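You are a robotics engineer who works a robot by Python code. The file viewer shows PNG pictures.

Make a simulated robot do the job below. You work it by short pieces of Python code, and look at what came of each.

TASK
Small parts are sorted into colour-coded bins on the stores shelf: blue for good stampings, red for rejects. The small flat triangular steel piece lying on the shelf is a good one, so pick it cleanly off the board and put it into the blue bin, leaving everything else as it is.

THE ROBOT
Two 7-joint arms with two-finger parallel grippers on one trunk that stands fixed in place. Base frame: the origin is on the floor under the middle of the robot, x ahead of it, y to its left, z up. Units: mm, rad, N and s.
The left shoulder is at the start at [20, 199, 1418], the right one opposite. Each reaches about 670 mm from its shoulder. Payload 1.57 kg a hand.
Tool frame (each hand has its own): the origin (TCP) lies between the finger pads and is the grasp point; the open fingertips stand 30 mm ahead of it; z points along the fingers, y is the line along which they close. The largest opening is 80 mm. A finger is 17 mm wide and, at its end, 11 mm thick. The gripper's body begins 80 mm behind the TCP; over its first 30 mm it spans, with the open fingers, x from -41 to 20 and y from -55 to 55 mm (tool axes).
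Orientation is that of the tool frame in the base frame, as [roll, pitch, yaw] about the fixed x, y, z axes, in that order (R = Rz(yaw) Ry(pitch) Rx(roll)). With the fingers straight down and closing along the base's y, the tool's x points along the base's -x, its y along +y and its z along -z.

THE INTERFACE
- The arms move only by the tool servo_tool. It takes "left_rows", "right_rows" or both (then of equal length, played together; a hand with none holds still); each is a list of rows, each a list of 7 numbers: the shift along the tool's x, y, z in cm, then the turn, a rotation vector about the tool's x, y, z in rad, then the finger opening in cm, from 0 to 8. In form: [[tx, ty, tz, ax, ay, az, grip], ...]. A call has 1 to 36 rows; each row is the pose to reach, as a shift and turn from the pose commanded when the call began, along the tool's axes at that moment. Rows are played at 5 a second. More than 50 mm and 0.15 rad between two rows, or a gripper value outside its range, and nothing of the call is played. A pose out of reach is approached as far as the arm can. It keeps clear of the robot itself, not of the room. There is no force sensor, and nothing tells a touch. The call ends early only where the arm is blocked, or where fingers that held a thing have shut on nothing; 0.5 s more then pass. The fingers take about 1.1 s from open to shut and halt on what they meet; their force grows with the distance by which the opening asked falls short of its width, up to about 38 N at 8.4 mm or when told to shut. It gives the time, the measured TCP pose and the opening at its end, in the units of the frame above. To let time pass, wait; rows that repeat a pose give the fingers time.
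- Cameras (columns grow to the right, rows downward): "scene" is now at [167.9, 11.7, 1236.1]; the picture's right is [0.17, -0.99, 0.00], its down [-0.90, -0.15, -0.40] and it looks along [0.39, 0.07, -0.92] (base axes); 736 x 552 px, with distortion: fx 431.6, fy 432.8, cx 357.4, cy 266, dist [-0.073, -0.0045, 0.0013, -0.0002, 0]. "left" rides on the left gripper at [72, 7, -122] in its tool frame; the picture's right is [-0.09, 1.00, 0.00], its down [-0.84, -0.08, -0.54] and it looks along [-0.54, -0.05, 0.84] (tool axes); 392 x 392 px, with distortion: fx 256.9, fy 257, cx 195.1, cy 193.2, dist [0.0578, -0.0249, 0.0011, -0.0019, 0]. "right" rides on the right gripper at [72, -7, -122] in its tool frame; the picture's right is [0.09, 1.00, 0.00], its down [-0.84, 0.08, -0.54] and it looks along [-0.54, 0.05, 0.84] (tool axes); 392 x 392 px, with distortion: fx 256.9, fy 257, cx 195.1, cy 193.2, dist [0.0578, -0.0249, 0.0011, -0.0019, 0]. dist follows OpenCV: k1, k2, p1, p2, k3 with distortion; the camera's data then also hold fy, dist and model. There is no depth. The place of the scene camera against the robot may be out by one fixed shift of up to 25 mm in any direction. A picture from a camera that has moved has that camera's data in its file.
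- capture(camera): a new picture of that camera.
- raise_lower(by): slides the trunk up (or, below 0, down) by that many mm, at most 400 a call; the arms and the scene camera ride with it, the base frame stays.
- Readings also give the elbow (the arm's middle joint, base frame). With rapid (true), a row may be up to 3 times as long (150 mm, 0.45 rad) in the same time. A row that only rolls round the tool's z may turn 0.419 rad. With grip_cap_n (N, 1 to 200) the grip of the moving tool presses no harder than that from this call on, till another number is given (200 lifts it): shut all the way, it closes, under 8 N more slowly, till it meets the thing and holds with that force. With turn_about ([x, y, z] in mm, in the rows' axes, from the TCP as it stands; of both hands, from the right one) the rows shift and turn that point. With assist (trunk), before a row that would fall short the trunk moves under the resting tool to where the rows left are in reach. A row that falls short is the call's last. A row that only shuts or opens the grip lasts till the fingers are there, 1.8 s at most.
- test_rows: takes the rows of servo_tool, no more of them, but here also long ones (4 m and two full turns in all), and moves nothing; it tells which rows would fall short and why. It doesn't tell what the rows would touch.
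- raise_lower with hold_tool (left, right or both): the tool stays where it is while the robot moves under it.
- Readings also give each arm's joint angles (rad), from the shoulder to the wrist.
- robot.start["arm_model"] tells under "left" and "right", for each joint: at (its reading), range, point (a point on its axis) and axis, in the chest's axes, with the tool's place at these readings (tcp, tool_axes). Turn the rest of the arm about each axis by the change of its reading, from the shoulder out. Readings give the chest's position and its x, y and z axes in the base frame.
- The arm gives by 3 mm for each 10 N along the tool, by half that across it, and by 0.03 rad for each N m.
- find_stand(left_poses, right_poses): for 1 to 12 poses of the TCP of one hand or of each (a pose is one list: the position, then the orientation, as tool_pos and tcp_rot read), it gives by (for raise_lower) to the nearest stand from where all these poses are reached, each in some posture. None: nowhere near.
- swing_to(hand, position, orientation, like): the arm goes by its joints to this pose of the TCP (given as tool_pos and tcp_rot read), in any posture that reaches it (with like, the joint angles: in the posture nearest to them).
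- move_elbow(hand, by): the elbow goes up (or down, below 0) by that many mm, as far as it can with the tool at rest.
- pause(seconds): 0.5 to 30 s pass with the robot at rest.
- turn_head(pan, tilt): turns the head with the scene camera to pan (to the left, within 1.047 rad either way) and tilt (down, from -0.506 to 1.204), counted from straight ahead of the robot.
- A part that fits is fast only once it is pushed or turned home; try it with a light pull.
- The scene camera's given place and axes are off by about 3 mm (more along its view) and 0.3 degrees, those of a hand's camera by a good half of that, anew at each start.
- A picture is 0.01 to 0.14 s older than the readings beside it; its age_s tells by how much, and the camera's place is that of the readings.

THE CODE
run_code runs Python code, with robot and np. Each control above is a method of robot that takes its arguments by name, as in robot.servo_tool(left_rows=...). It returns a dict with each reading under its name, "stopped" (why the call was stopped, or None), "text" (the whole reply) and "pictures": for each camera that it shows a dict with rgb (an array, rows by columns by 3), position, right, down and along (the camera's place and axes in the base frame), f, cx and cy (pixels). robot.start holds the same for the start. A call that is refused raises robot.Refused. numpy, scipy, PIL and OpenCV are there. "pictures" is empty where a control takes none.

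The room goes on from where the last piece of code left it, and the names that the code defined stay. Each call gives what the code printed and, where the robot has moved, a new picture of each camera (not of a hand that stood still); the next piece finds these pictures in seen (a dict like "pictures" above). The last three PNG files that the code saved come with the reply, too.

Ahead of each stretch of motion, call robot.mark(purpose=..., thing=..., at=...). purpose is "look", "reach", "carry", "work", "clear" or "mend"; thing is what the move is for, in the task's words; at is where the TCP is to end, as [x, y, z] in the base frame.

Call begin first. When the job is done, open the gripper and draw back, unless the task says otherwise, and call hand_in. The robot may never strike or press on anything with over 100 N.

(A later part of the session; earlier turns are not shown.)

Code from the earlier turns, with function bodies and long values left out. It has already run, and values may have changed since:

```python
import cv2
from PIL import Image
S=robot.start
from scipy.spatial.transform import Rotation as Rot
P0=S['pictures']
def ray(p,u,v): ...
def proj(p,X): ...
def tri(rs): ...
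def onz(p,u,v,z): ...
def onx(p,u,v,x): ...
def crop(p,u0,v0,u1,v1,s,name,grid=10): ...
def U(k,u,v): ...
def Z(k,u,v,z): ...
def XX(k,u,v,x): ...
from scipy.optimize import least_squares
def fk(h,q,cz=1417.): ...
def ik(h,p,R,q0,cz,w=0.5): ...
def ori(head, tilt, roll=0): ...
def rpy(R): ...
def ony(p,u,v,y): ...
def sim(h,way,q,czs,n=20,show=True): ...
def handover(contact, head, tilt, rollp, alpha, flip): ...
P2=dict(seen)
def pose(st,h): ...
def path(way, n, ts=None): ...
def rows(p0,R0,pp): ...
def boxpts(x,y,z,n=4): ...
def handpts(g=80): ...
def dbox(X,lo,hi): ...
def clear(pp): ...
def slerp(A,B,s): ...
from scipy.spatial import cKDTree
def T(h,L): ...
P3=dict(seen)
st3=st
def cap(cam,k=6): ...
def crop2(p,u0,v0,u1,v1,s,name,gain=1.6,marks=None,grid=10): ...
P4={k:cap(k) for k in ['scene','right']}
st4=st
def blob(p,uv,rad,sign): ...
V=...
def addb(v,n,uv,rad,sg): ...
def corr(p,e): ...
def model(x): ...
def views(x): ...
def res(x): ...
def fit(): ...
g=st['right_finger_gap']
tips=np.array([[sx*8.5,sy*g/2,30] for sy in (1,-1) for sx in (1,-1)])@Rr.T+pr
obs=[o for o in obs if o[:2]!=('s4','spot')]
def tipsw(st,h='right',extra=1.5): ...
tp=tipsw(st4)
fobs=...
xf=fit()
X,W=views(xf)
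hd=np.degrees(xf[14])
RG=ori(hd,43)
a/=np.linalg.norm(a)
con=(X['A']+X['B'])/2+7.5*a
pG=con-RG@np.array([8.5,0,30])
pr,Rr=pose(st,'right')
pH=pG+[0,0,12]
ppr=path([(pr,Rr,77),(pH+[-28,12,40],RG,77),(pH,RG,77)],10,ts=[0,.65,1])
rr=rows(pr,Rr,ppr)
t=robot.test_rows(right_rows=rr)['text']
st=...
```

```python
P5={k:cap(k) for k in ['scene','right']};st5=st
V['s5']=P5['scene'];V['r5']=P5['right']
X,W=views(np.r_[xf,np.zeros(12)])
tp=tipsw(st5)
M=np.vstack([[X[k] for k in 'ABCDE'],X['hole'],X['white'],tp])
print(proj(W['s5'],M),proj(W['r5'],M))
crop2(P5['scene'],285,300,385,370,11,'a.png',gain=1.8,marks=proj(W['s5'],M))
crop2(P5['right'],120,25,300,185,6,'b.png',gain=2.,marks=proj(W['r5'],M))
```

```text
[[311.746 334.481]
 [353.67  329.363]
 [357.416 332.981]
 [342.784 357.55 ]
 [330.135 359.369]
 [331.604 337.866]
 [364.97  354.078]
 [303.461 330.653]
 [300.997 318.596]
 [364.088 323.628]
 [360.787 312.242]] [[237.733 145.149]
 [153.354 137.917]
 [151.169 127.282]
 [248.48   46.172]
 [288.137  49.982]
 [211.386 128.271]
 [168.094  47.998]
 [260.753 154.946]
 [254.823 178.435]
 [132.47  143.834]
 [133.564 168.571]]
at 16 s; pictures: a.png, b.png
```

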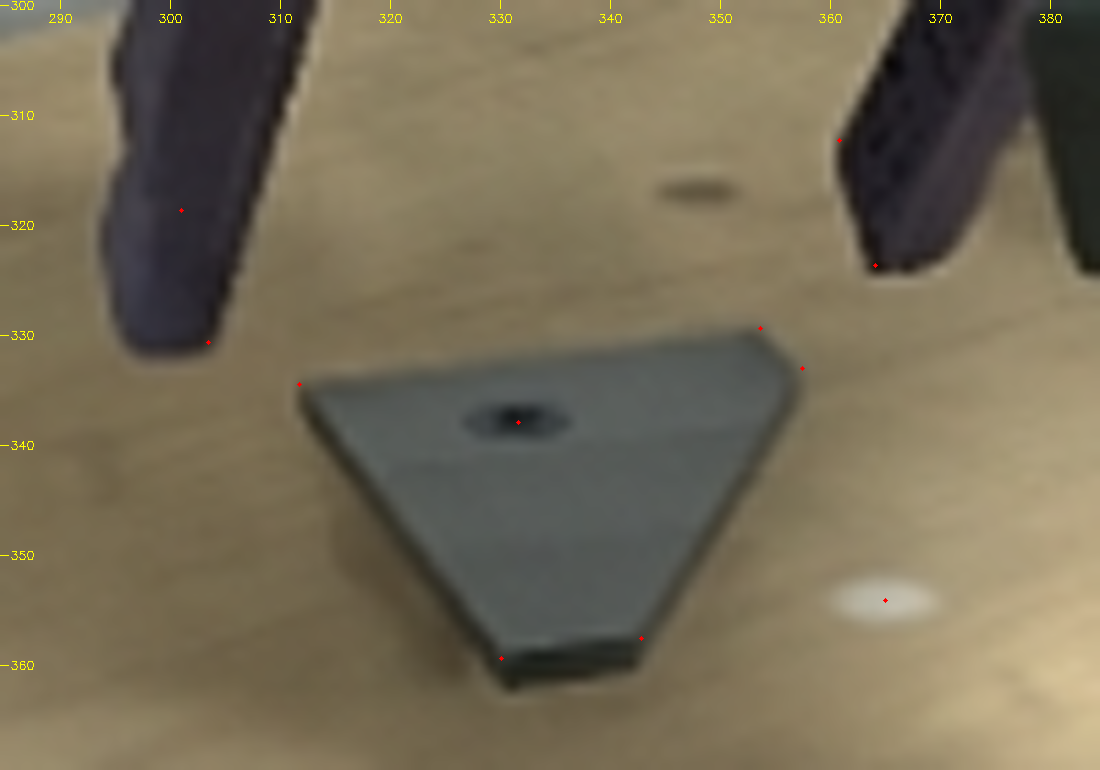

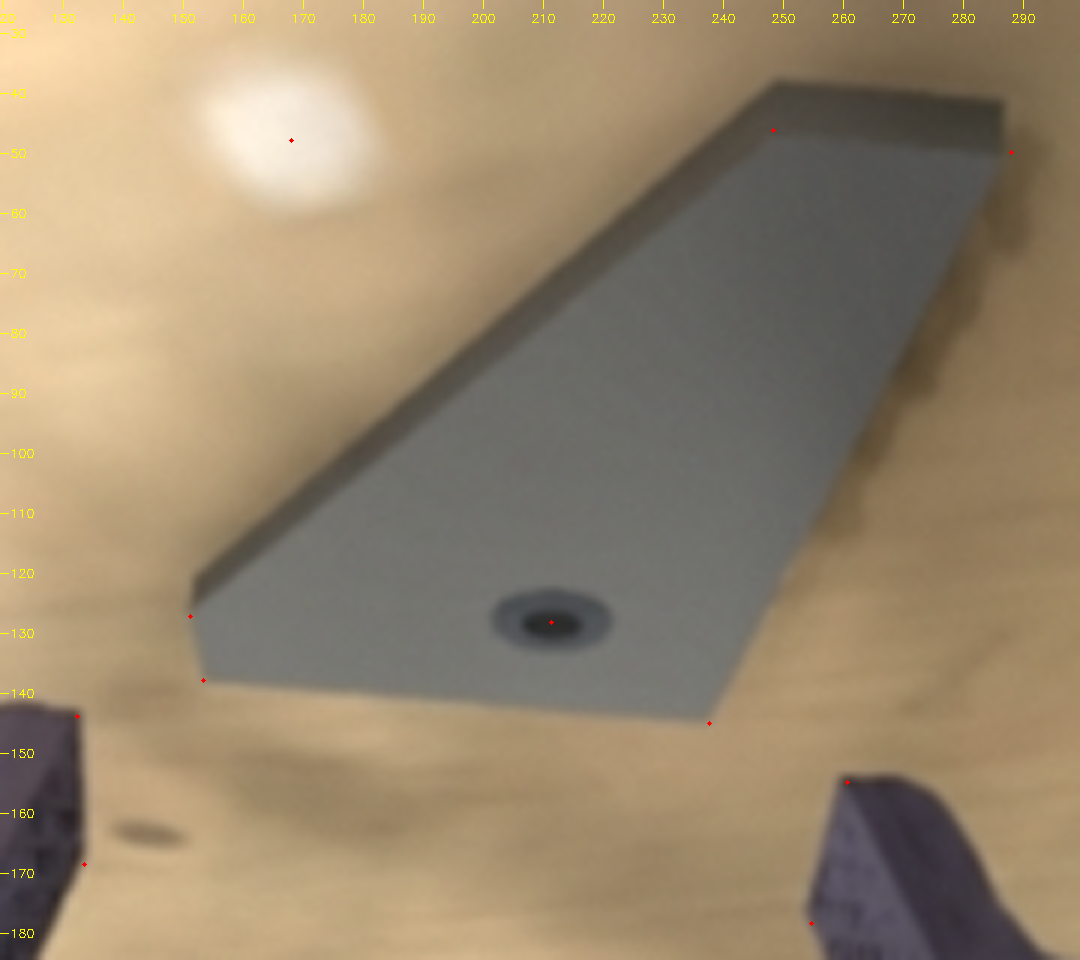

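```python
for nme,uv in zip(['A','B','C','D','E','hole','white','small'],[(237.9,144.7),(153.5,138.1),(151.3,126.7),(248.5,46.5),(286.9,50),(211.5,128),(168,47.5),(144.3,163.6)]): obs.append(('r5',nme,uv))
for nme,uv in zip(['A','B','C','D','E','hole','white','small'],[(311.6,334.3),(353.6,329.4),(357.4,333),(342.8,357.3),(330,359.2),(331.6,337.8),(365,354.1),(348.2,316.9)]): obs.append(('s5',nme,uv))
fobs+=[('s5',tp[0],(303.8,331.3)),('s5',tp[2],(363.6,324.2)),('s5',tp[3],(360.5,312.4)),('r5',tp[0],(259.7,153.8)),('r5',tp[1],(253.7,177)),('r5',tp[2],(133,142.7)),('r5',tp[3],(134,167))]
xf=fit();X,W=views(xf)
hd=np.degrees(xf[14]);RG=ori(hd,43)
a=(X['E']-X['A']);a/=np.linalg.norm(a)
con=(X['A']+X['B'])/2+8*a;con[2]=xf[0]
pG=con-RG@np.array([8.5,0,30])+[0,0,0.1];print(con,pG)
pr,Rr=pose(st,'right')
ppr=path([(pr,Rr,77),(pG,RG,68)],4)
rr=rows(pr,Rr,ppr)
robot.mark(purpose='reach',thing='triangular steel piece',at=[float(x) for x in pG])
st=robot.servo_tool(right_rows=rr);print(st['text'])
P6={k:cap(k) for k in ['scene','right']}
E=model(xf)[1]
tp=tipsw(st);print(tp)
M=np.vstack([[X[k] for k in 'ABCDE'],X['hole'],X['white'],tp])
crop2(P6['scene'],285,300,385,370,11,'a.png',gain=1.8,marks=proj(corr(P6['scene'],E['s']),M))
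crop2(P6['right'],120,45,320,195,6,'b.png',gain=2.,marks=proj(corr(P6['right'],E['r']),M))
```

```text
cost 16.497826045214946 zb 598.5955513234119 0.3774667899060057 head -24.22799237606295 dims [80.491 56.496 14.567 14.328] sdA [0.714 0.367]
{'white': array([ 506.047, -411.023,  598.596]), 'spot': array([ 436.859, -377.741,  598.596]), 'small': array([ 616.486, -489.719,  598.596]), 'spotF': array([ 314.981, -409.705,  598.596]), 'hole': array([ 564.02 , -410.965,  602.219]), 'A': array([ 590.208, -400.469,  602.219]), 'B': array([ 567.024, -451.989,  602.219]), 'C': array([ 553.74 , -446.011,  602.219]), 'D': array([ 510.927, -380.505,  602.219]), 'E': array([ 516.807, -367.438,  602.219])}
{'r': array([ 0.524,  0.153,  1.029,  0.001, -0.   ,  0.   ]), 'l': array([-0.009,  0.119, -0.067, -0.001, -0.   , -0.   ]), 's': array([-0.341,  1.187, -1.792, -0.003,  0.001, -0.005,  1.021,  3.633,  4.906])}
[]
finger res [-0.565  0.123 -0.119  0.002 -0.12  -0.473 -0.345 -0.573 -0.144 -0.524 -0.095 -0.64  -0.038 -0.476 -0.375 -0.447  0.446 -0.373  0.245  0.043  0.505  0.263
  0.629  0.491 -0.486  0.316 -0.395  0.689]
[ 571.321 -422.946  598.596] [ 558.332 -417.101  626.433]
max step 4.3 0.003
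time: 16.7
left_tool_pos: [486.0, 11.6, 819.9]
left_tcp_rot: [-2.366, 0.799, -2.678]
left_finger_gap: 23.9
left_joint angles: [0.805, -0.321, -0.161, 1.813, 0.065, -1.623, 0.449]
left_elbow: [198.5, 118.1, 737.7]
right_tool_pos: [559.8, -418.1, 626.1]
right_tcp_rot: [3.14, 0.749, 2.719]
right_finger_gap: 69.2
right_joint angles: [0.974, 0.419, -0.084, 0.702, 0.176, -0.96, 0.188]
right_elbow: [217.2, -294.7, 776.6]
right joints allow a turn about the tool's z of: [3.316, -3.491]
trunk travel left (down, up): [-253.0, 987.0]
chest position: [-0.3, -0.1, 877.9]
chest axes: [[1.0, 0.0, 0.0], [0.0, 1.0, 0.0], [0.0, 0.0, 1.0]]
head pan, tilt: [-0.78, 0.201]
[[ 587.231 -390.802  598.75 ]
 [ 598.586 -395.908  610.325]
 [ 557.692 -456.682  598.665]
 [ 569.047 -461.789  610.241]]
at 17 s; pictures: scene, right, a.png, b.png
```

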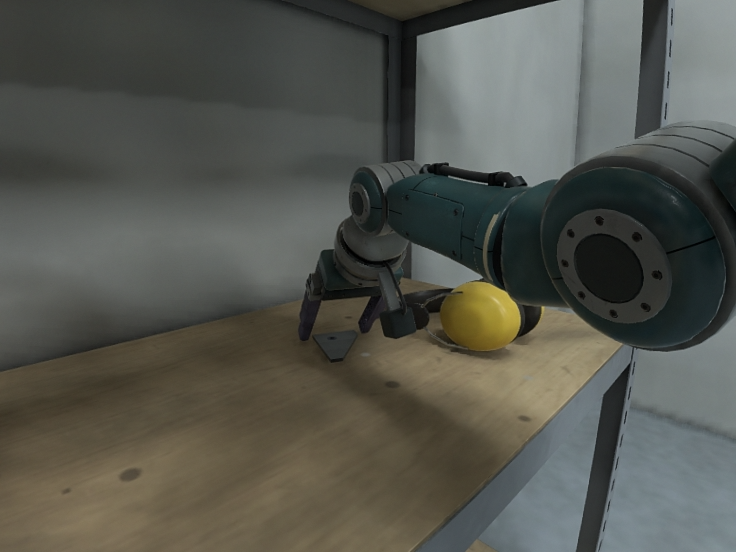

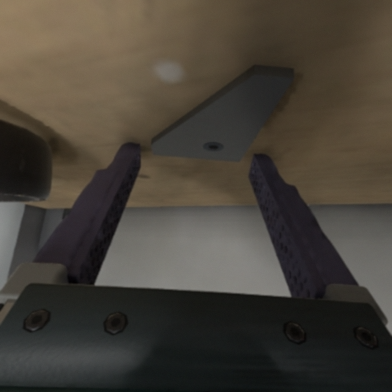

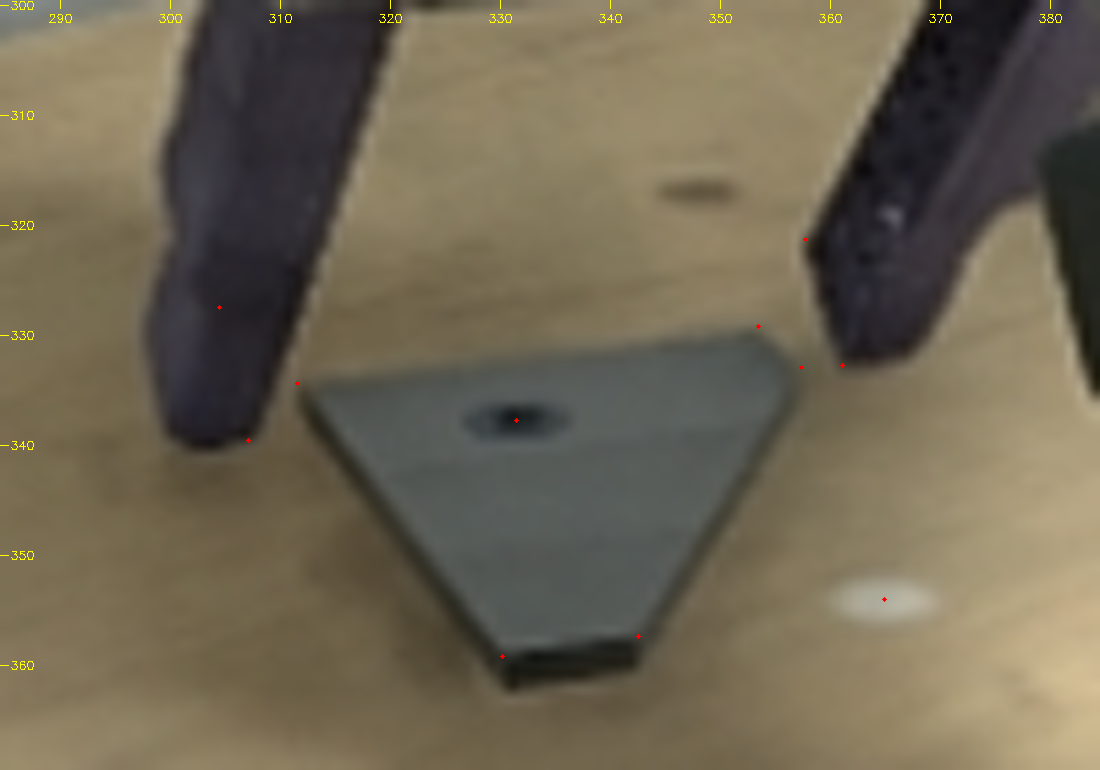

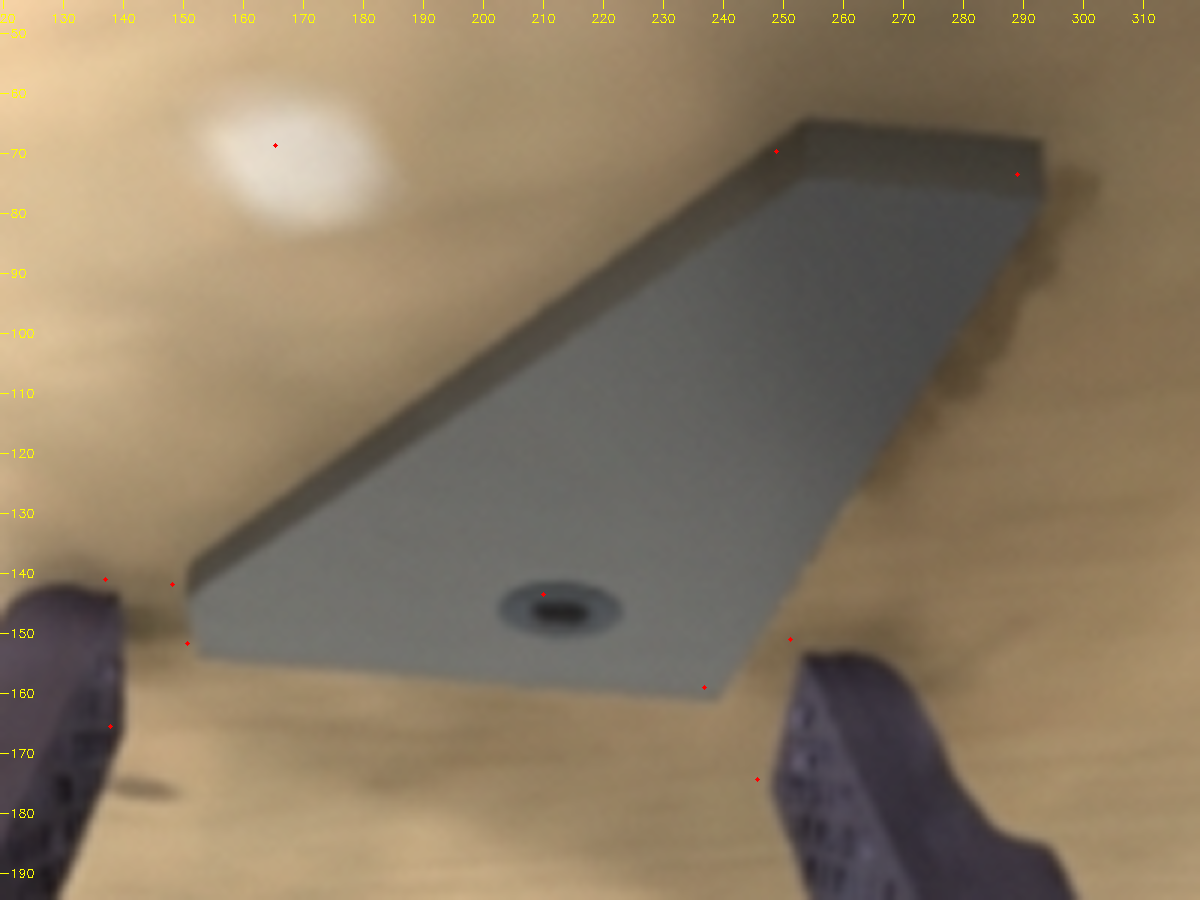

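```python
st6=st
def toolcam(p,st,h):
    P,R=pose(st,h);q=dict(p);q['position']=R.T@(p['position']-P)
    for k in ['right','down','along']: q[k]=R.T@p[k]
    return q
TC=[toolcam(p['right'],s,'right') for p,s in [(P0,S),(P3,st3),(P4,st4),(P5,st5),(P6,st6)]]
for c in TC: print(c['position'],c['along'],c['right'])
CR=dict(TC[0])
for k in ['position','right','down','along']: CR[k]=np.mean([c[k] for c in TC],0)
def tipt(g,extra=1.5): return np.array([[sx*8.5,sy*(g/2+extra),29.5] for sy in (1,-1) for sx in (1,-1)])
uvf=np.array([(259.7,153.8),(253.7,177),(133,142.7),(134,167)])
f=least_squares(lambda e:np.r_[(proj(corr(CR,e),tipt(77))-uvf).ravel()/.5,(e[:3]-E['r'][:3])/1.,(e[3:]-E['r'][3:])/.001],np.zeros(6));CR=corr(CR,f.x);print(CR['position'],f.fun[:8]*.5)
La,Lb,c1,c2=xf[15:19];th=3.6
# piece frame: a,b,n (a x b = n), top face at n=0
PM=dict(A=[0,0,0],B=[0,Lb,0],C=[c1,Lb,0],D=[La,c2,0],E=[La,0,0],Cb=[c1,Lb,-th],Db=[La,c2,-th],Eb=[La,0,-th],Ab=[0,0,-th],Bb=[0,Lb,-th])
b=(X['B']-X['A'])/Lb;PM['hole']=[(X['hole']-X['A'])@a,(X['hole']-X['A'])@b,0]
Fw=np.stack([a,b,np.cross(a,b)],1);print(Fw)
def pnp(cam,o,t0,R0,wrot=0.):
    Mx=np.array([PM[k] for k in o],float);uv=np.array(list(o.values()),float)
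    f=least_squares(lambda x:np.r_[(proj(cam,Mx@(Rot.from_rotvec(x[3:]).as_matrix()@R0).T+t0+x[:3])-uv).ravel(),wrot*x[3:]],np.zeros(6))
    print('pnp d',f.x,'rms',np.sqrt(np.mean(f.fun[:-3]**2)))
    return t0+f.x[:3],Rot.from_rotvec(f.x[3:]).as_matrix()@R0
pr,Rr=pose(st,'right')
o6=dict(A=(239.5,161.3),B=(152.6,154),C=(150.6,144.3),D=(253.7,74),E=(293.5,77.7),Cb=(151,138.3),Db=(253.7,64),Eb=(293.2,67.8),hole=(212.9,146))
for wr in [0,200]:
    tP,RP=pnp(CR,o6,Rr.T@(X['A']-pr),Rr.T@Fw,wr)
    print((tipt(69.2)-tP)@RP)
```

```text
[  71.303   -7.765 -121.888] [-0.541  0.052  0.839] [ 0.092  0.996 -0.003]
[  73.081   -5.369 -120.775] [-0.541  0.05   0.84 ] [0.092 0.996 0.001]
[  72.789   -7.567 -123.659] [-0.54  0.05  0.84] [0.094 0.996 0.001]
[  72.427   -8.252 -121.422] [-0.539  0.052  0.841] [ 0.093  0.996 -0.002]
[  72.009   -6.342 -124.035] [-0.54   0.051  0.84 ] [ 0.093  0.996 -0.001]
[  72.144   -7.304 -122.009] [-0.024 -0.111  0.162 -0.021 -0.166 -0.052 -0.085  0.157]
[[-0.912 -0.41   0.   ]
 [ 0.41  -0.912  0.   ]
 [ 0.     0.     1.   ]]
pnp d [-0.003  0.015 -0.007  0.     0.001 -0.   ] rms 0.32262226632447655
[[ 6.676 -7.579 -3.483]
 [-5.763 -7.582  8.105]
 [ 6.579 64.621 -3.571]
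 [-5.86  64.618  8.017]]
pnp d [-0.047  0.019  0.026  0.     0.     0.   ] rms 0.3231812803298051
[[ 6.735 -7.574 -3.485]
 [-5.712 -7.58   8.094]
 [ 6.624 64.626 -3.563]
 [-5.823 64.619  8.016]]
at 17 s; pictures: none, as the robot has not moved
```

```python
robot.mark(purpose='reach',thing='triangular steel piece',at=[float(x) for x in pr])
st=robot.servo_tool(right_rows=[[0,0,0,0,0,0,0]]);print(st['text'])
P7={k:cap(k) for k in ['scene','right']}
M=np.vstack([np.array(list(PM.values()),float)@RP.T+tP,tipt(st['right_finger_gap'])])
crop2(P7['right'],120,45,320,195,6,'b.png',gain=2.,marks=proj(CR,M))
```

```text
time: 17.8
left_tool_pos: [486.1, 11.4, 819.8]
left_tcp_rot: [-2.366, 0.799, -2.678]
left_finger_gap: 23.9
left_joint angles: [0.805, -0.321, -0.161, 1.813, 0.065, -1.623, 0.449]
left_elbow: [199.9, 120.8, 738.7]
right_tool_pos: [560.1, -418.6, 626.0]
right_tcp_rot: [-3.141, 0.749, 2.719]
right_finger_gap: 54.7
right_joint angles: [0.976, 0.417, -0.086, 0.698, 0.175, -0.958, 0.19]
right_elbow: [217.2, -294.7, 776.6]
right joints allow a turn about the tool's z of: [3.316, -3.491]
trunk travel left (down, up): [-253.0, 987.0]
chest position: [-0.2, -0.3, 877.8]
chest axes: [[1.0, 0.0, 0.0001], [0.0, 1.0, -0.0002], [-0.0001, 0.0002, 1.0]]
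head pan, tilt: [-0.78, 0.201]
at 18 s; pictures: scene, right, b.png
```

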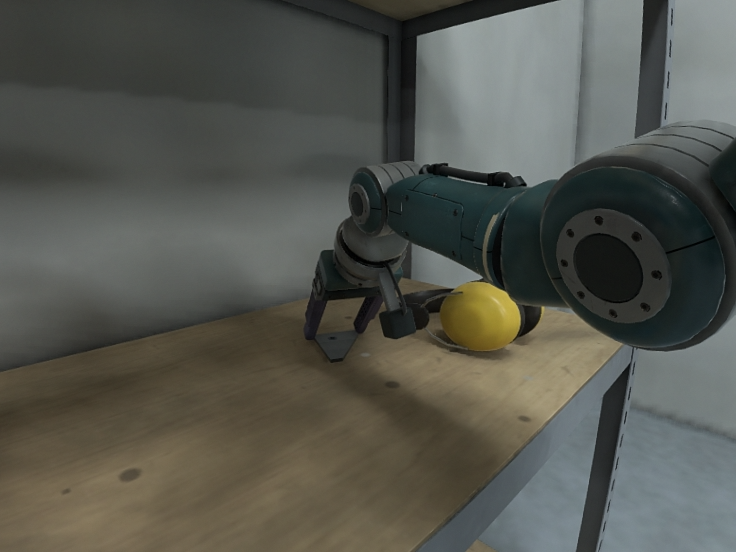

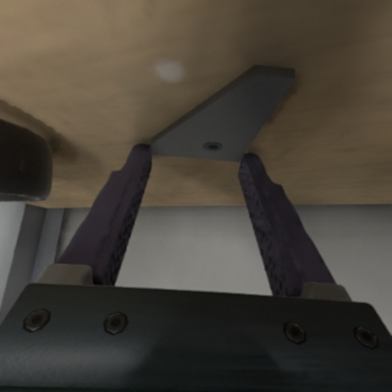

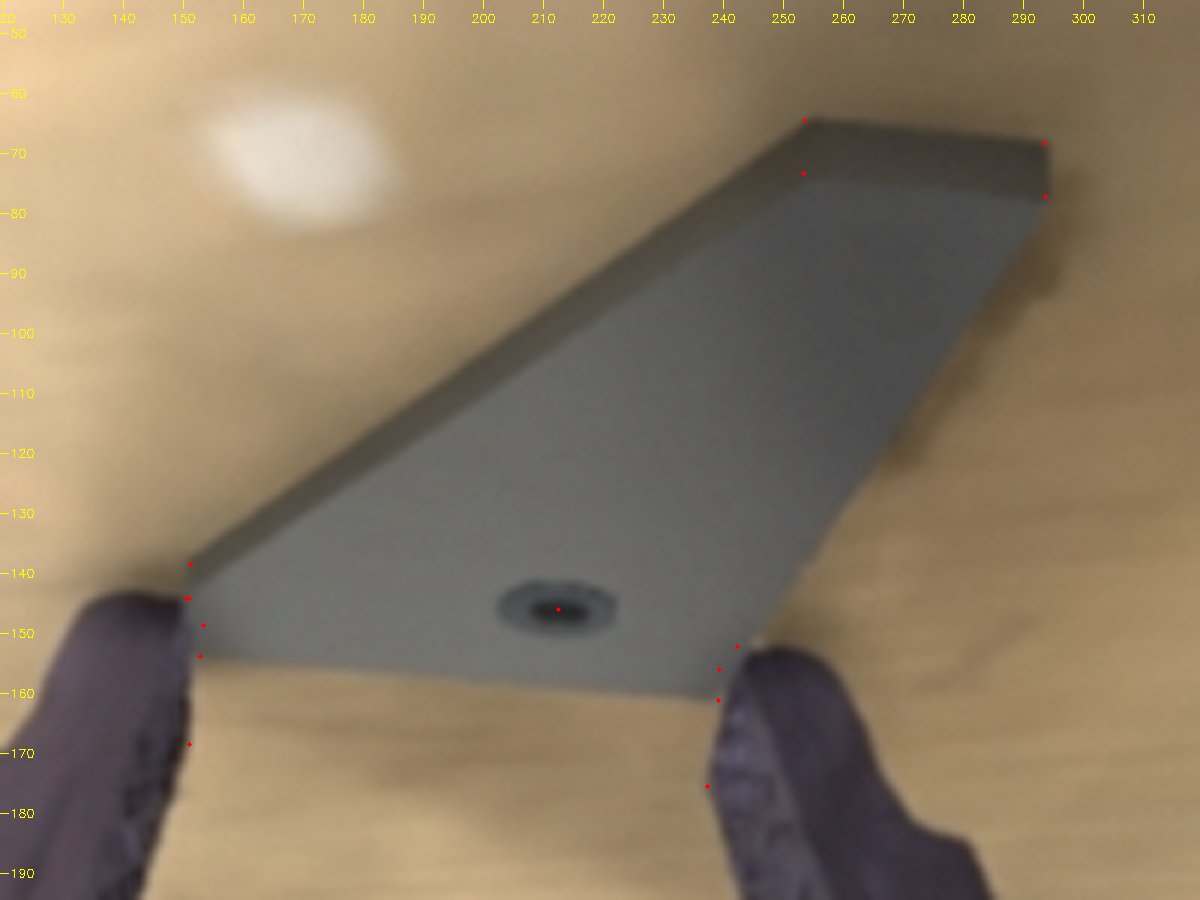

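```python
pr,Rr=pose(st,'right')
ppr=path([(pr,Rr,0),(pr+[0,0,25],Rr,0)],5)
robot.mark(purpose='carry',thing='triangular steel piece',at=[float(x) for x in pr+[0,0,25]])
st=robot.servo_tool(right_rows=rows(pr,Rr,ppr));print(st['text'])
P8={k:cap(k,3) for k in ['scene','right']}
crop2(P8['right'],120,5,320,195,5,'b.png',gain=2.,marks=proj(CR,M))
```

```text
max step 7.4 0.0
time: 19.1
left_tool_pos: [485.9, 11.6, 819.9]
left_tcp_rot: [-2.366, 0.799, -2.678]
left_finger_gap: 23.9
left_joint angles: [0.805, -0.321, -0.161, 1.813, 0.065, -1.623, 0.449]
left_elbow: [202.8, 115.8, 739.9]
right_tool_pos: [558.5, -418.6, 649.0]
right_tcp_rot: [-3.141, 0.749, 2.719]
right_finger_gap: 54.7
right_joint angles: [0.991, 0.431, -0.082, 0.775, 0.178, -1.049, 0.188]
right_elbow: [216.6, -300.7, 781.7]
right joints allow a turn about the tool's z of: [3.316, -3.491]
trunk travel left (down, up): [-253.0, 987.0]
chest position: [-0.4, -0.1, 877.8]
chest axes: [[1.0, 0.0, -0.0001], [0.0, 1.0, 0.0], [0.0001, 0.0, 1.0]]
head pan, tilt: [-0.78, 0.201]
at 19 s; pictures: scene, right, b.png
```

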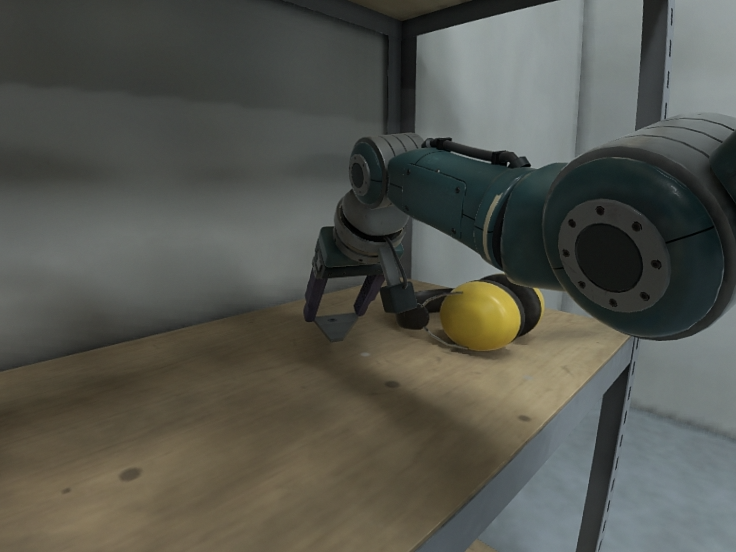

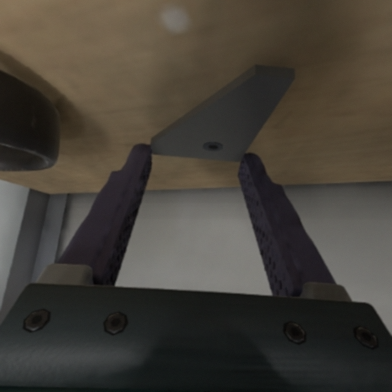

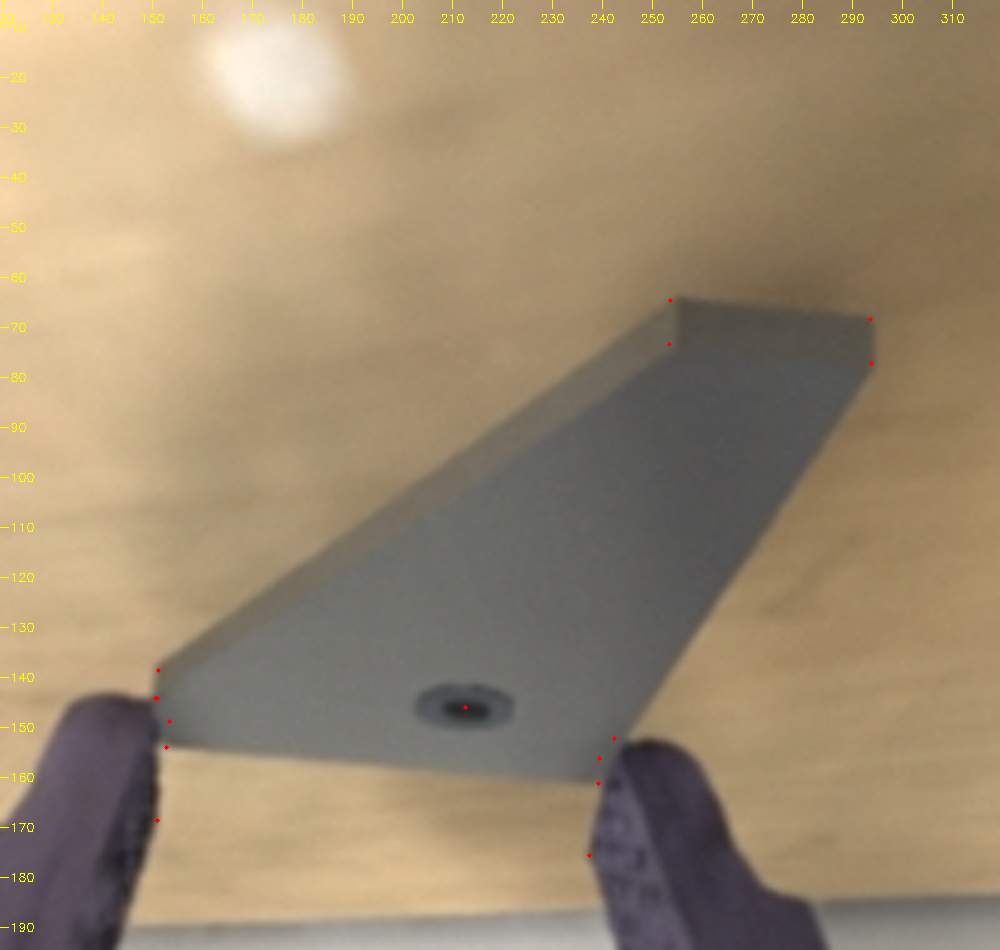

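```python
def fingers(g):
    L=[]
    for s in (1,-1):
        for z in np.arange(-80,30.1,2):
            t=12.5 if z>5 else 17
            for x in np.linspace(-9,9,7):
                for y in np.linspace(g/2,g/2+t,6): L.append([x,s*y,z])
    return np.array(L)
def body(): return np.vstack([boxpts((-41,20),(-55,55),(-115,-80),10),boxpts((-11,11),(-48,48),(-80,-55),8),boxpts((-38,38),(-38,38),(-240,-115),10),boxpts((50,100),(-25,25),(-155,-105),8)])
def leftgrasp(tW,FW,alpha=57,a0=43,b0=24):
    a,b,n=FW.T
    z=-np.cos(np.radians(alpha))*a+np.sin(np.radians(alpha))*b;y=-n
    return tW+a0*a+b0*b-th/2*n-30*z,np.stack([np.cross(y,z),y,z],1)
pR,RR,_,_=handover(np.array([540,-175,752.]),12,43,35,60,-1)
for al,a0 in [(60,40),(57,43),(55,43),(60,46)]:
    pL,RL=leftgrasp(pR+RR@tP,RR@RP,al,a0)
    fr=cKDTree(np.vstack([fingers(55),body()])@RR.T+pR)
    print(al,a0,[round(min(fr.query(Q@RL.T+pL-s*RL[:,2])[0].min() for s in (0,15,30,45)),1) for Q in (fingers(24),body())])
pL,RL=leftgrasp(pR+RR@tP,RR@RP)
pl,Rl=pose(st,'left');pr,Rr=pose(st,'right')
pL0=pL-50*RL[:,2]
n=15
ppr=path([(pr,Rr,0),((pr+pR)/2+[0,0,8],slerp(Rr,RR,.5),0),(pR,RR,0)],n)
ppl=path([(pl,Rl,24),(pL0,RL,24)],n)
print('hands',[round(cKDTree(np.vstack([fingers(55),body()])@r_[1].T+r_[0]).query(np.vstack([fingers(24),body()])@l_[1].T+l_[0])[0].min()) for r_,l_ in zip(ppr,ppl)])
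rl=rows(pl,Rl,ppl);rr=rows(pr,Rr,ppr);print(clear(ppl),clear(ppr),pL,pR)
print(robot.test_rows(left_rows=rows(pl,Rl,ppl+[(pL,RL,24)]),right_rows=rr+rr[-1:])['text'])
```

```text
60 40 [np.float64(6.9), np.float64(28.9)]
57 43 [np.float64(10.0), np.float64(28.6)]
55 43 [np.float64(10.6), np.float64(28.4)]
60 46 [np.float64(11.2), np.float64(30.0)]
hands [297, 291, 282, 262, 236, 209, 179, 148, 118, 93, 68, 48, 33, 25, 24]
max step 15.3 0.054
max step 25.9 0.087
{'red': 44, 'upper': 61, 'board': 161, 'muffs': 334, 'postL': 255, 'blue': 174} {'red': 123, 'upper': 84, 'board': 25, 'muffs': 46, 'postL': 605, 'blue': 402} [ 483.368 -163.277  770.708] [ 529.376 -193.523  774.721]
max step 50.0 0.054
every row is in reach
at 19 s; pictures: scene
```

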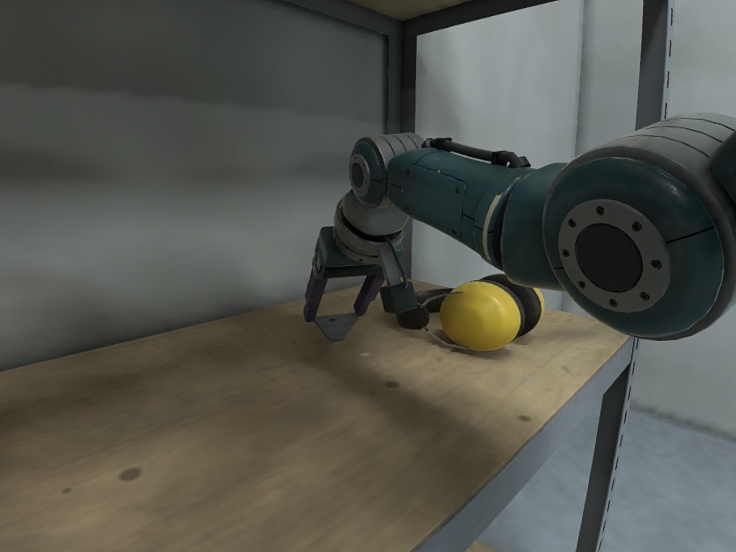

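```python
robot.mark(purpose='carry',thing='triangular steel piece',at=[float(x) for x in pR])
st=robot.servo_tool(left_rows=rl,right_rows=rr);print(st['text'])
P9={k:cap(k,4) for k in ['scene','right','left']};st9=st
TL=[toolcam(p['left'],s,'left') for p,s in [(P0,S),(P3,st3),(P9,st9)]]
CL=dict(TL[0])
for k in ['right','down','along']: CL[k]=np.mean([c[k] for c in TL],0)
CL['position']=np.array([72,7,-122.])
pl,Rl=pose(st,'left');pr,Rr=pose(st,'right')
Pw=(np.array(list(PM.values()),float)@RP.T+tP)@Rr.T+pr
Pl=(Pw-pl)@Rl;print(dict(zip(PM,Pl)))
crop2(P9['right'],120,5,392,215,4,'b.png',gain=2.,marks=proj(CR,M))
crop2(P9['left'],130,100,270,260,7,'a.png',gain=2.,marks=proj(CL,np.vstack([Pl,tipt(24)])))
```

```text
time: 22.5
left_tool_pos: [450.0, -135.9, 792.6]
left_tcp_rot: [-2.103, 0.319, -2.451]
left_finger_gap: 23.9
left_joint angles: [0.942, -0.204, -0.738, 1.581, 0.293, -1.318, 1.52]
left_elbow: [218.8, 131.7, 758.3]
right_tool_pos: [528.8, -193.9, 773.7]
right_tcp_rot: [2.383, 0.593, 2.867]
right_finger_gap: 54.7
right_joint angles: [1.009, 0.253, 0.124, 1.253, 0.787, -1.646, 0.091]
right_elbow: [229.9, -262.9, 777.4]
left joints allow a turn about the tool's z of: [2.967, -0.524]
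right joints allow a turn about the tool's z of: [3.84, -3.316]
trunk travel left (down, up): [-253.0, 987.0]
chest position: [-0.1, -0.2, 878.0]
chest axes: [[1.0, 0.0, 0.0], [0.0, 1.0, 0.0], [0.0, 0.0, 1.0]]
head pan, tilt: [-0.78, 0.201]
{'A': array([-49.148,  -2.061,  81.715]), 'B': array([-18.697,  -2.428, 129.301]), 'C': array([ -6.428,  -2.536, 121.448]), 'D': array([26.368, -2.751, 50.396]), 'E': array([18.645, -2.658, 38.328]), 'Cb': array([ -6.393,   1.064, 121.454]), 'Db': array([26.403,  0.849, 50.401]), 'Eb': array([18.68 ,  0.942, 38.333]), 'Ab': array([-49.113,   1.539,  81.72 ]), 'Bb': array([-18.662,   1.172, 129.306]), 'hole': array([-21.71 ,  -2.338,  88.277])}
at 23 s; pictures: scene, right, left, b.png, a.png
```

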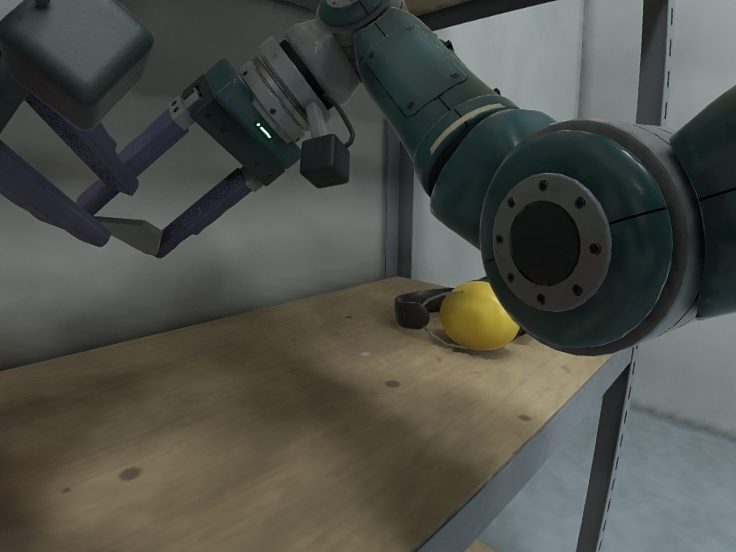

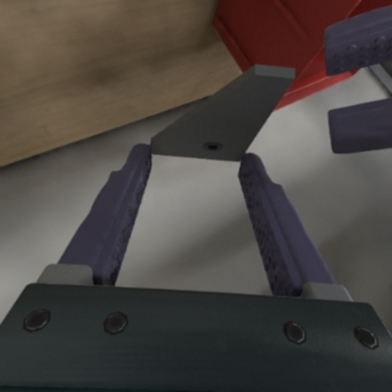

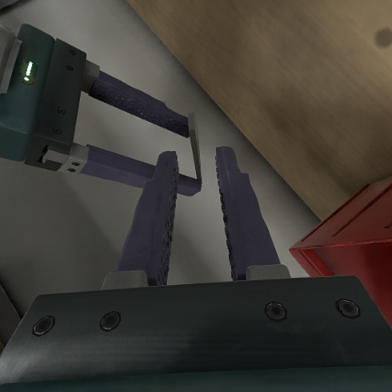

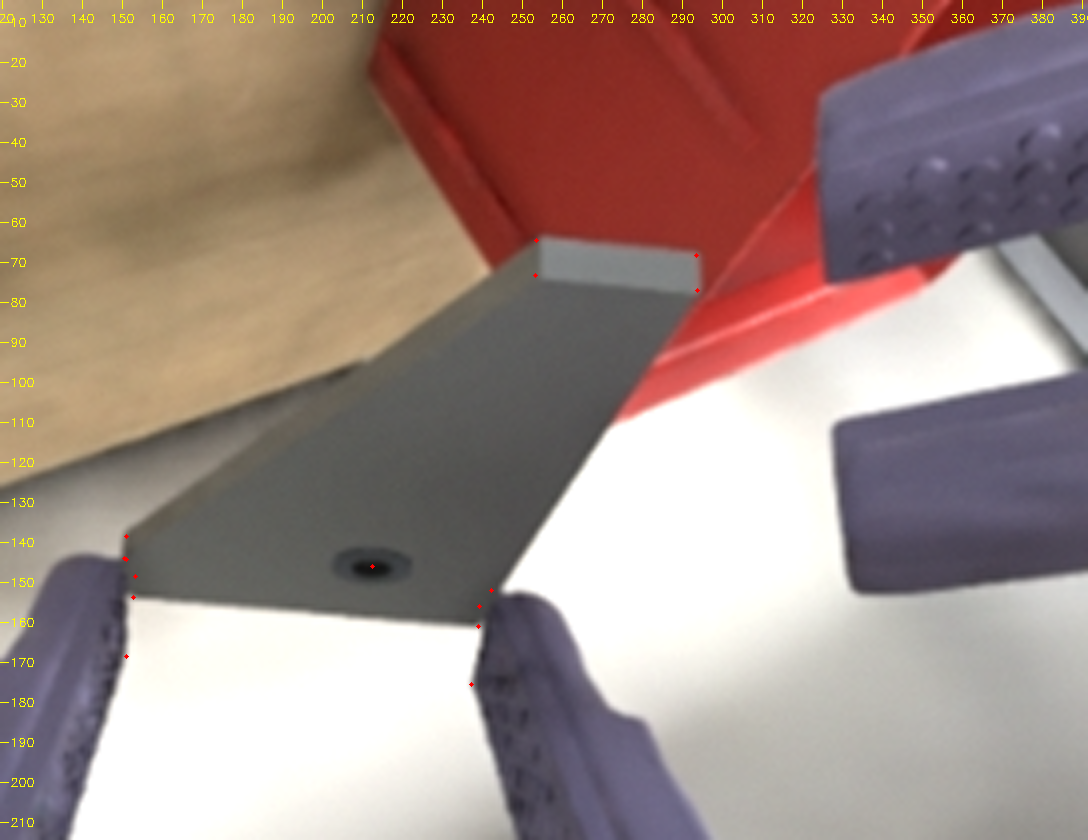

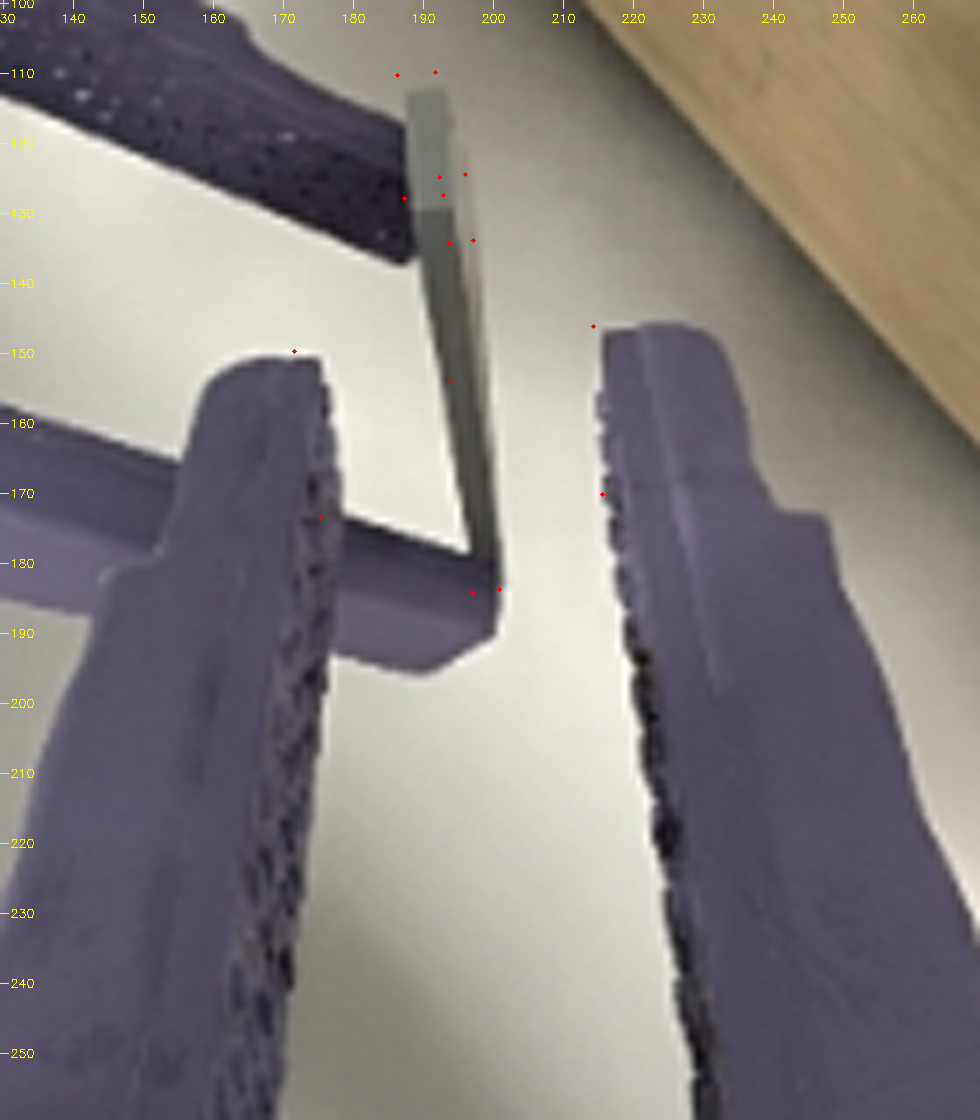

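```python
uvf=np.array([(215.6,146.8),(175.2,150.6)])
f=least_squares(lambda e:np.r_[(proj(corr(CL,e[:6]),tipt(23.9,e[6])[[0,2]])-uvf).ravel()/.3,e[:3]/1.,e[3:6]/.002],np.r_[np.zeros(6),1]);print(f.x)
CL=corr(CL,f.x[:6])
tL0=Rl.T@(pr+Rr@tP-pl);RL0=Rl.T@Rr@RP
o9=dict(D=(187.5,112.6),Db=(193.2,112.1),E=(188.6,129.7),Eb=(194.3,129.3))
PM['Eb7']=[7,0,-th];PM['E10']=[10,0,0]
o9.update(Eb7=(200.9,180.5),E10=(196.6,178.4))
tL,RLp=pnp(CL,o9,tL0,RL0,100)
cen=tL+RLp@[48,15,-th/2];tipgoal=tL+RLp@[43,24,-th/2];print(cen,tipgoal,RLp[:,2])
d=np.array([0,cen[1],49.])
ppl=path([(pl,Rl,24),(pl+Rl@d,Rl,16)],6)
robot.mark(purpose='reach',thing='triangular steel piece',at=[float(x) for x in pl+Rl@d])
assert abs(cen[1])<3
st=robot.servo_tool(left_rows=rows(pl,Rl,ppl));print(st['text'])
P10={k:cap(k,4) for k in ['right','left']}
Pl=np.array(list(PM.values()),float)@RLp.T+tL-d
crop2(P10['right'],120,5,392,215,4,'b.png',gain=2.,marks=proj(CR,M))
crop2(P10['left'],140,120,260,260,7,'a.png',gain=2.,marks=proj(CL,np.vstack([Pl,tipt(st['left_finger_gap'],f.x[6])])))
```

```text
[-1.356 -0.405 -0.07   0.    -0.001  0.     0.831]
pnp d [-2.574 -1.19   6.012  0.001  0.001  0.002] rms 0.2418398783605602
[-3.205 -1.789 74.452] [-2.557 -1.818 84.727] [-0.008 -1.    -0.002]
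max step 11.8 0.0
time: 24.6
left_tool_pos: [481.7, -163.1, 771.6]
left_tcp_rot: [-2.107, 0.32, -2.452]
left_finger_gap: 15.2
left_joint angles: [1.061, -0.248, -0.827, 1.25, 0.349, -1.079, 1.553]
left_elbow: [225.7, 123.2, 781.6]
right_tool_pos: [528.7, -194.0, 773.4]
right_tcp_rot: [2.383, 0.596, 2.867]
right_finger_gap: 54.7
right_joint angles: [1.012, 0.253, 0.124, 1.251, 0.787, -1.648, 0.093]
right_elbow: [227.4, -261.1, 775.2]
left joints allow a turn about the tool's z of: [2.967, -0.524]
trunk travel left (down, up): [-253.0, 987.0]
chest position: [0.5, 0.6, 876.3]
chest axes: [[1.0, 0.0, -0.0001], [0.0, 1.0, 0.0], [0.0001, 0.0, 1.0]]
head pan, tilt: [-0.78, 0.201]
at 25 s; pictures: scene, left, b.png, a.png
```

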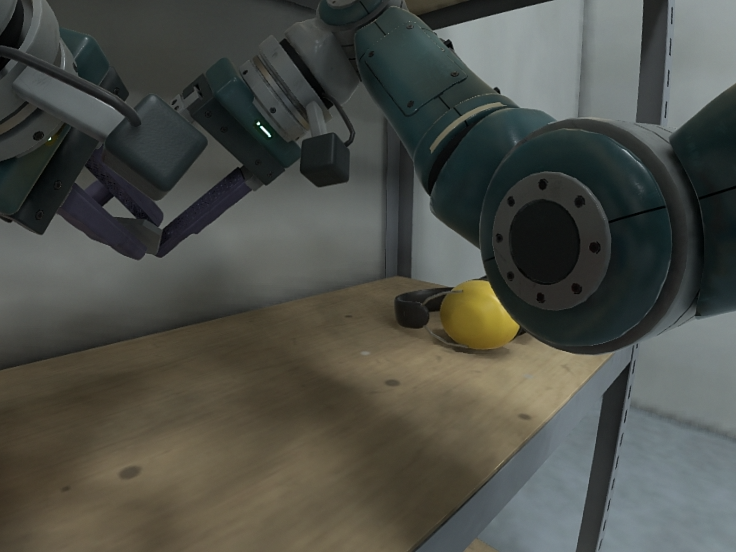

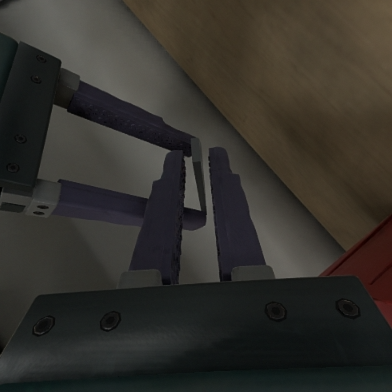

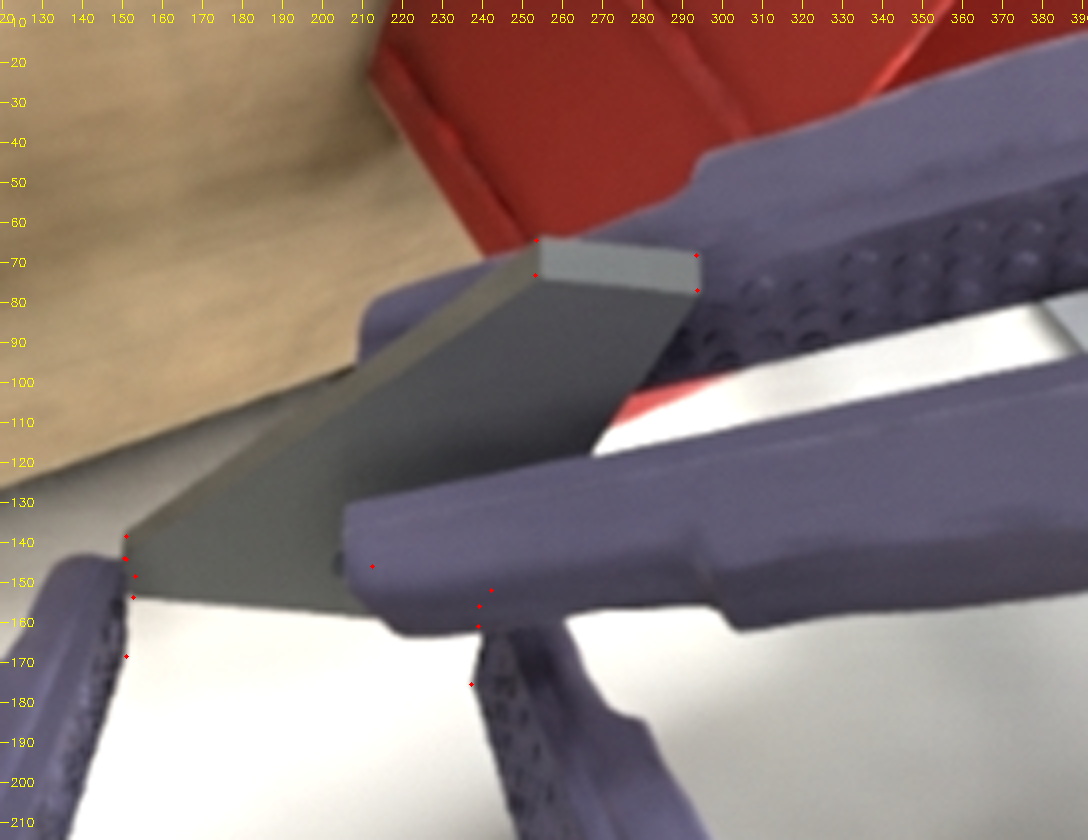

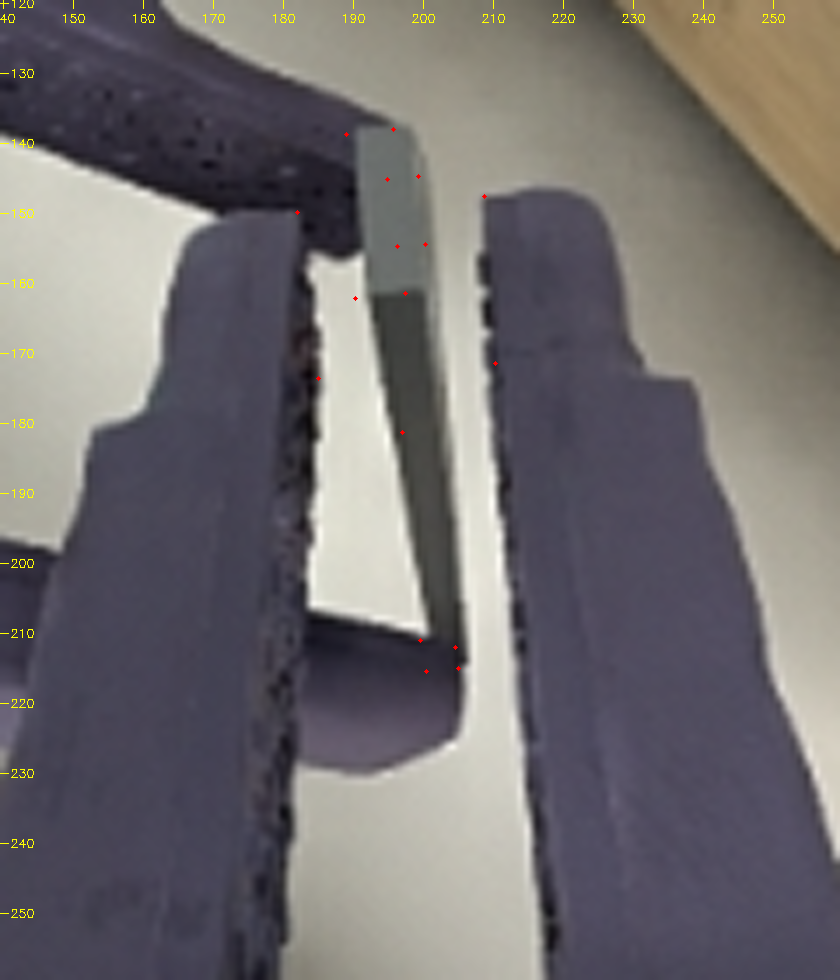

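```python
pl,Rl=pose(st,'left')
robot.mark(purpose='reach',thing='triangular steel piece',at=[float(x) for x in pl+Rl@[0,.9,1.5]])
st=robot.servo_tool(left_rows=[[0,.09,.15,0,0,0,1.2],[0,.09,.15,0,0,0,0]]);print(st['text'])
P11={k:cap(k,4) for k in ['right','left']};st11=st
crop2(P11['right'],120,5,392,215,4,'b.png',gain=2.,marks=proj(CR,M))
crop2(P11['left'],140,120,260,260,7,'a.png',gain=2.,marks=proj(CL,Pl))
```

```text
time: 25.3
left_tool_pos: [483.4, -163.4, 770.8]
left_tcp_rot: [-2.107, 0.319, -2.451]
left_finger_gap: 3.5
left_joint angles: [1.061, -0.25, -0.826, 1.241, 0.351, -1.072, 1.55]
left_elbow: [225.7, 123.2, 781.6]
right_tool_pos: [528.7, -194.0, 773.4]
right_tcp_rot: [2.382, 0.592, 2.866]
right_finger_gap: 54.7
right_joint angles: [1.011, 0.253, 0.126, 1.251, 0.789, -1.648, 0.093]
right_elbow: [227.4, -261.1, 775.2]
left joints allow a turn about the tool's z of: [2.967, -0.524]
trunk travel left (down, up): [-253.0, 987.0]
chest position: [0.5, 0.6, 876.3]
chest axes: [[1.0, 0.0, -0.0001], [0.0, 1.0, 0.0], [0.0001, 0.0, 1.0]]
head pan, tilt: [-0.78, 0.201]
at 25 s; pictures: scene, left, b.png, a.png
```

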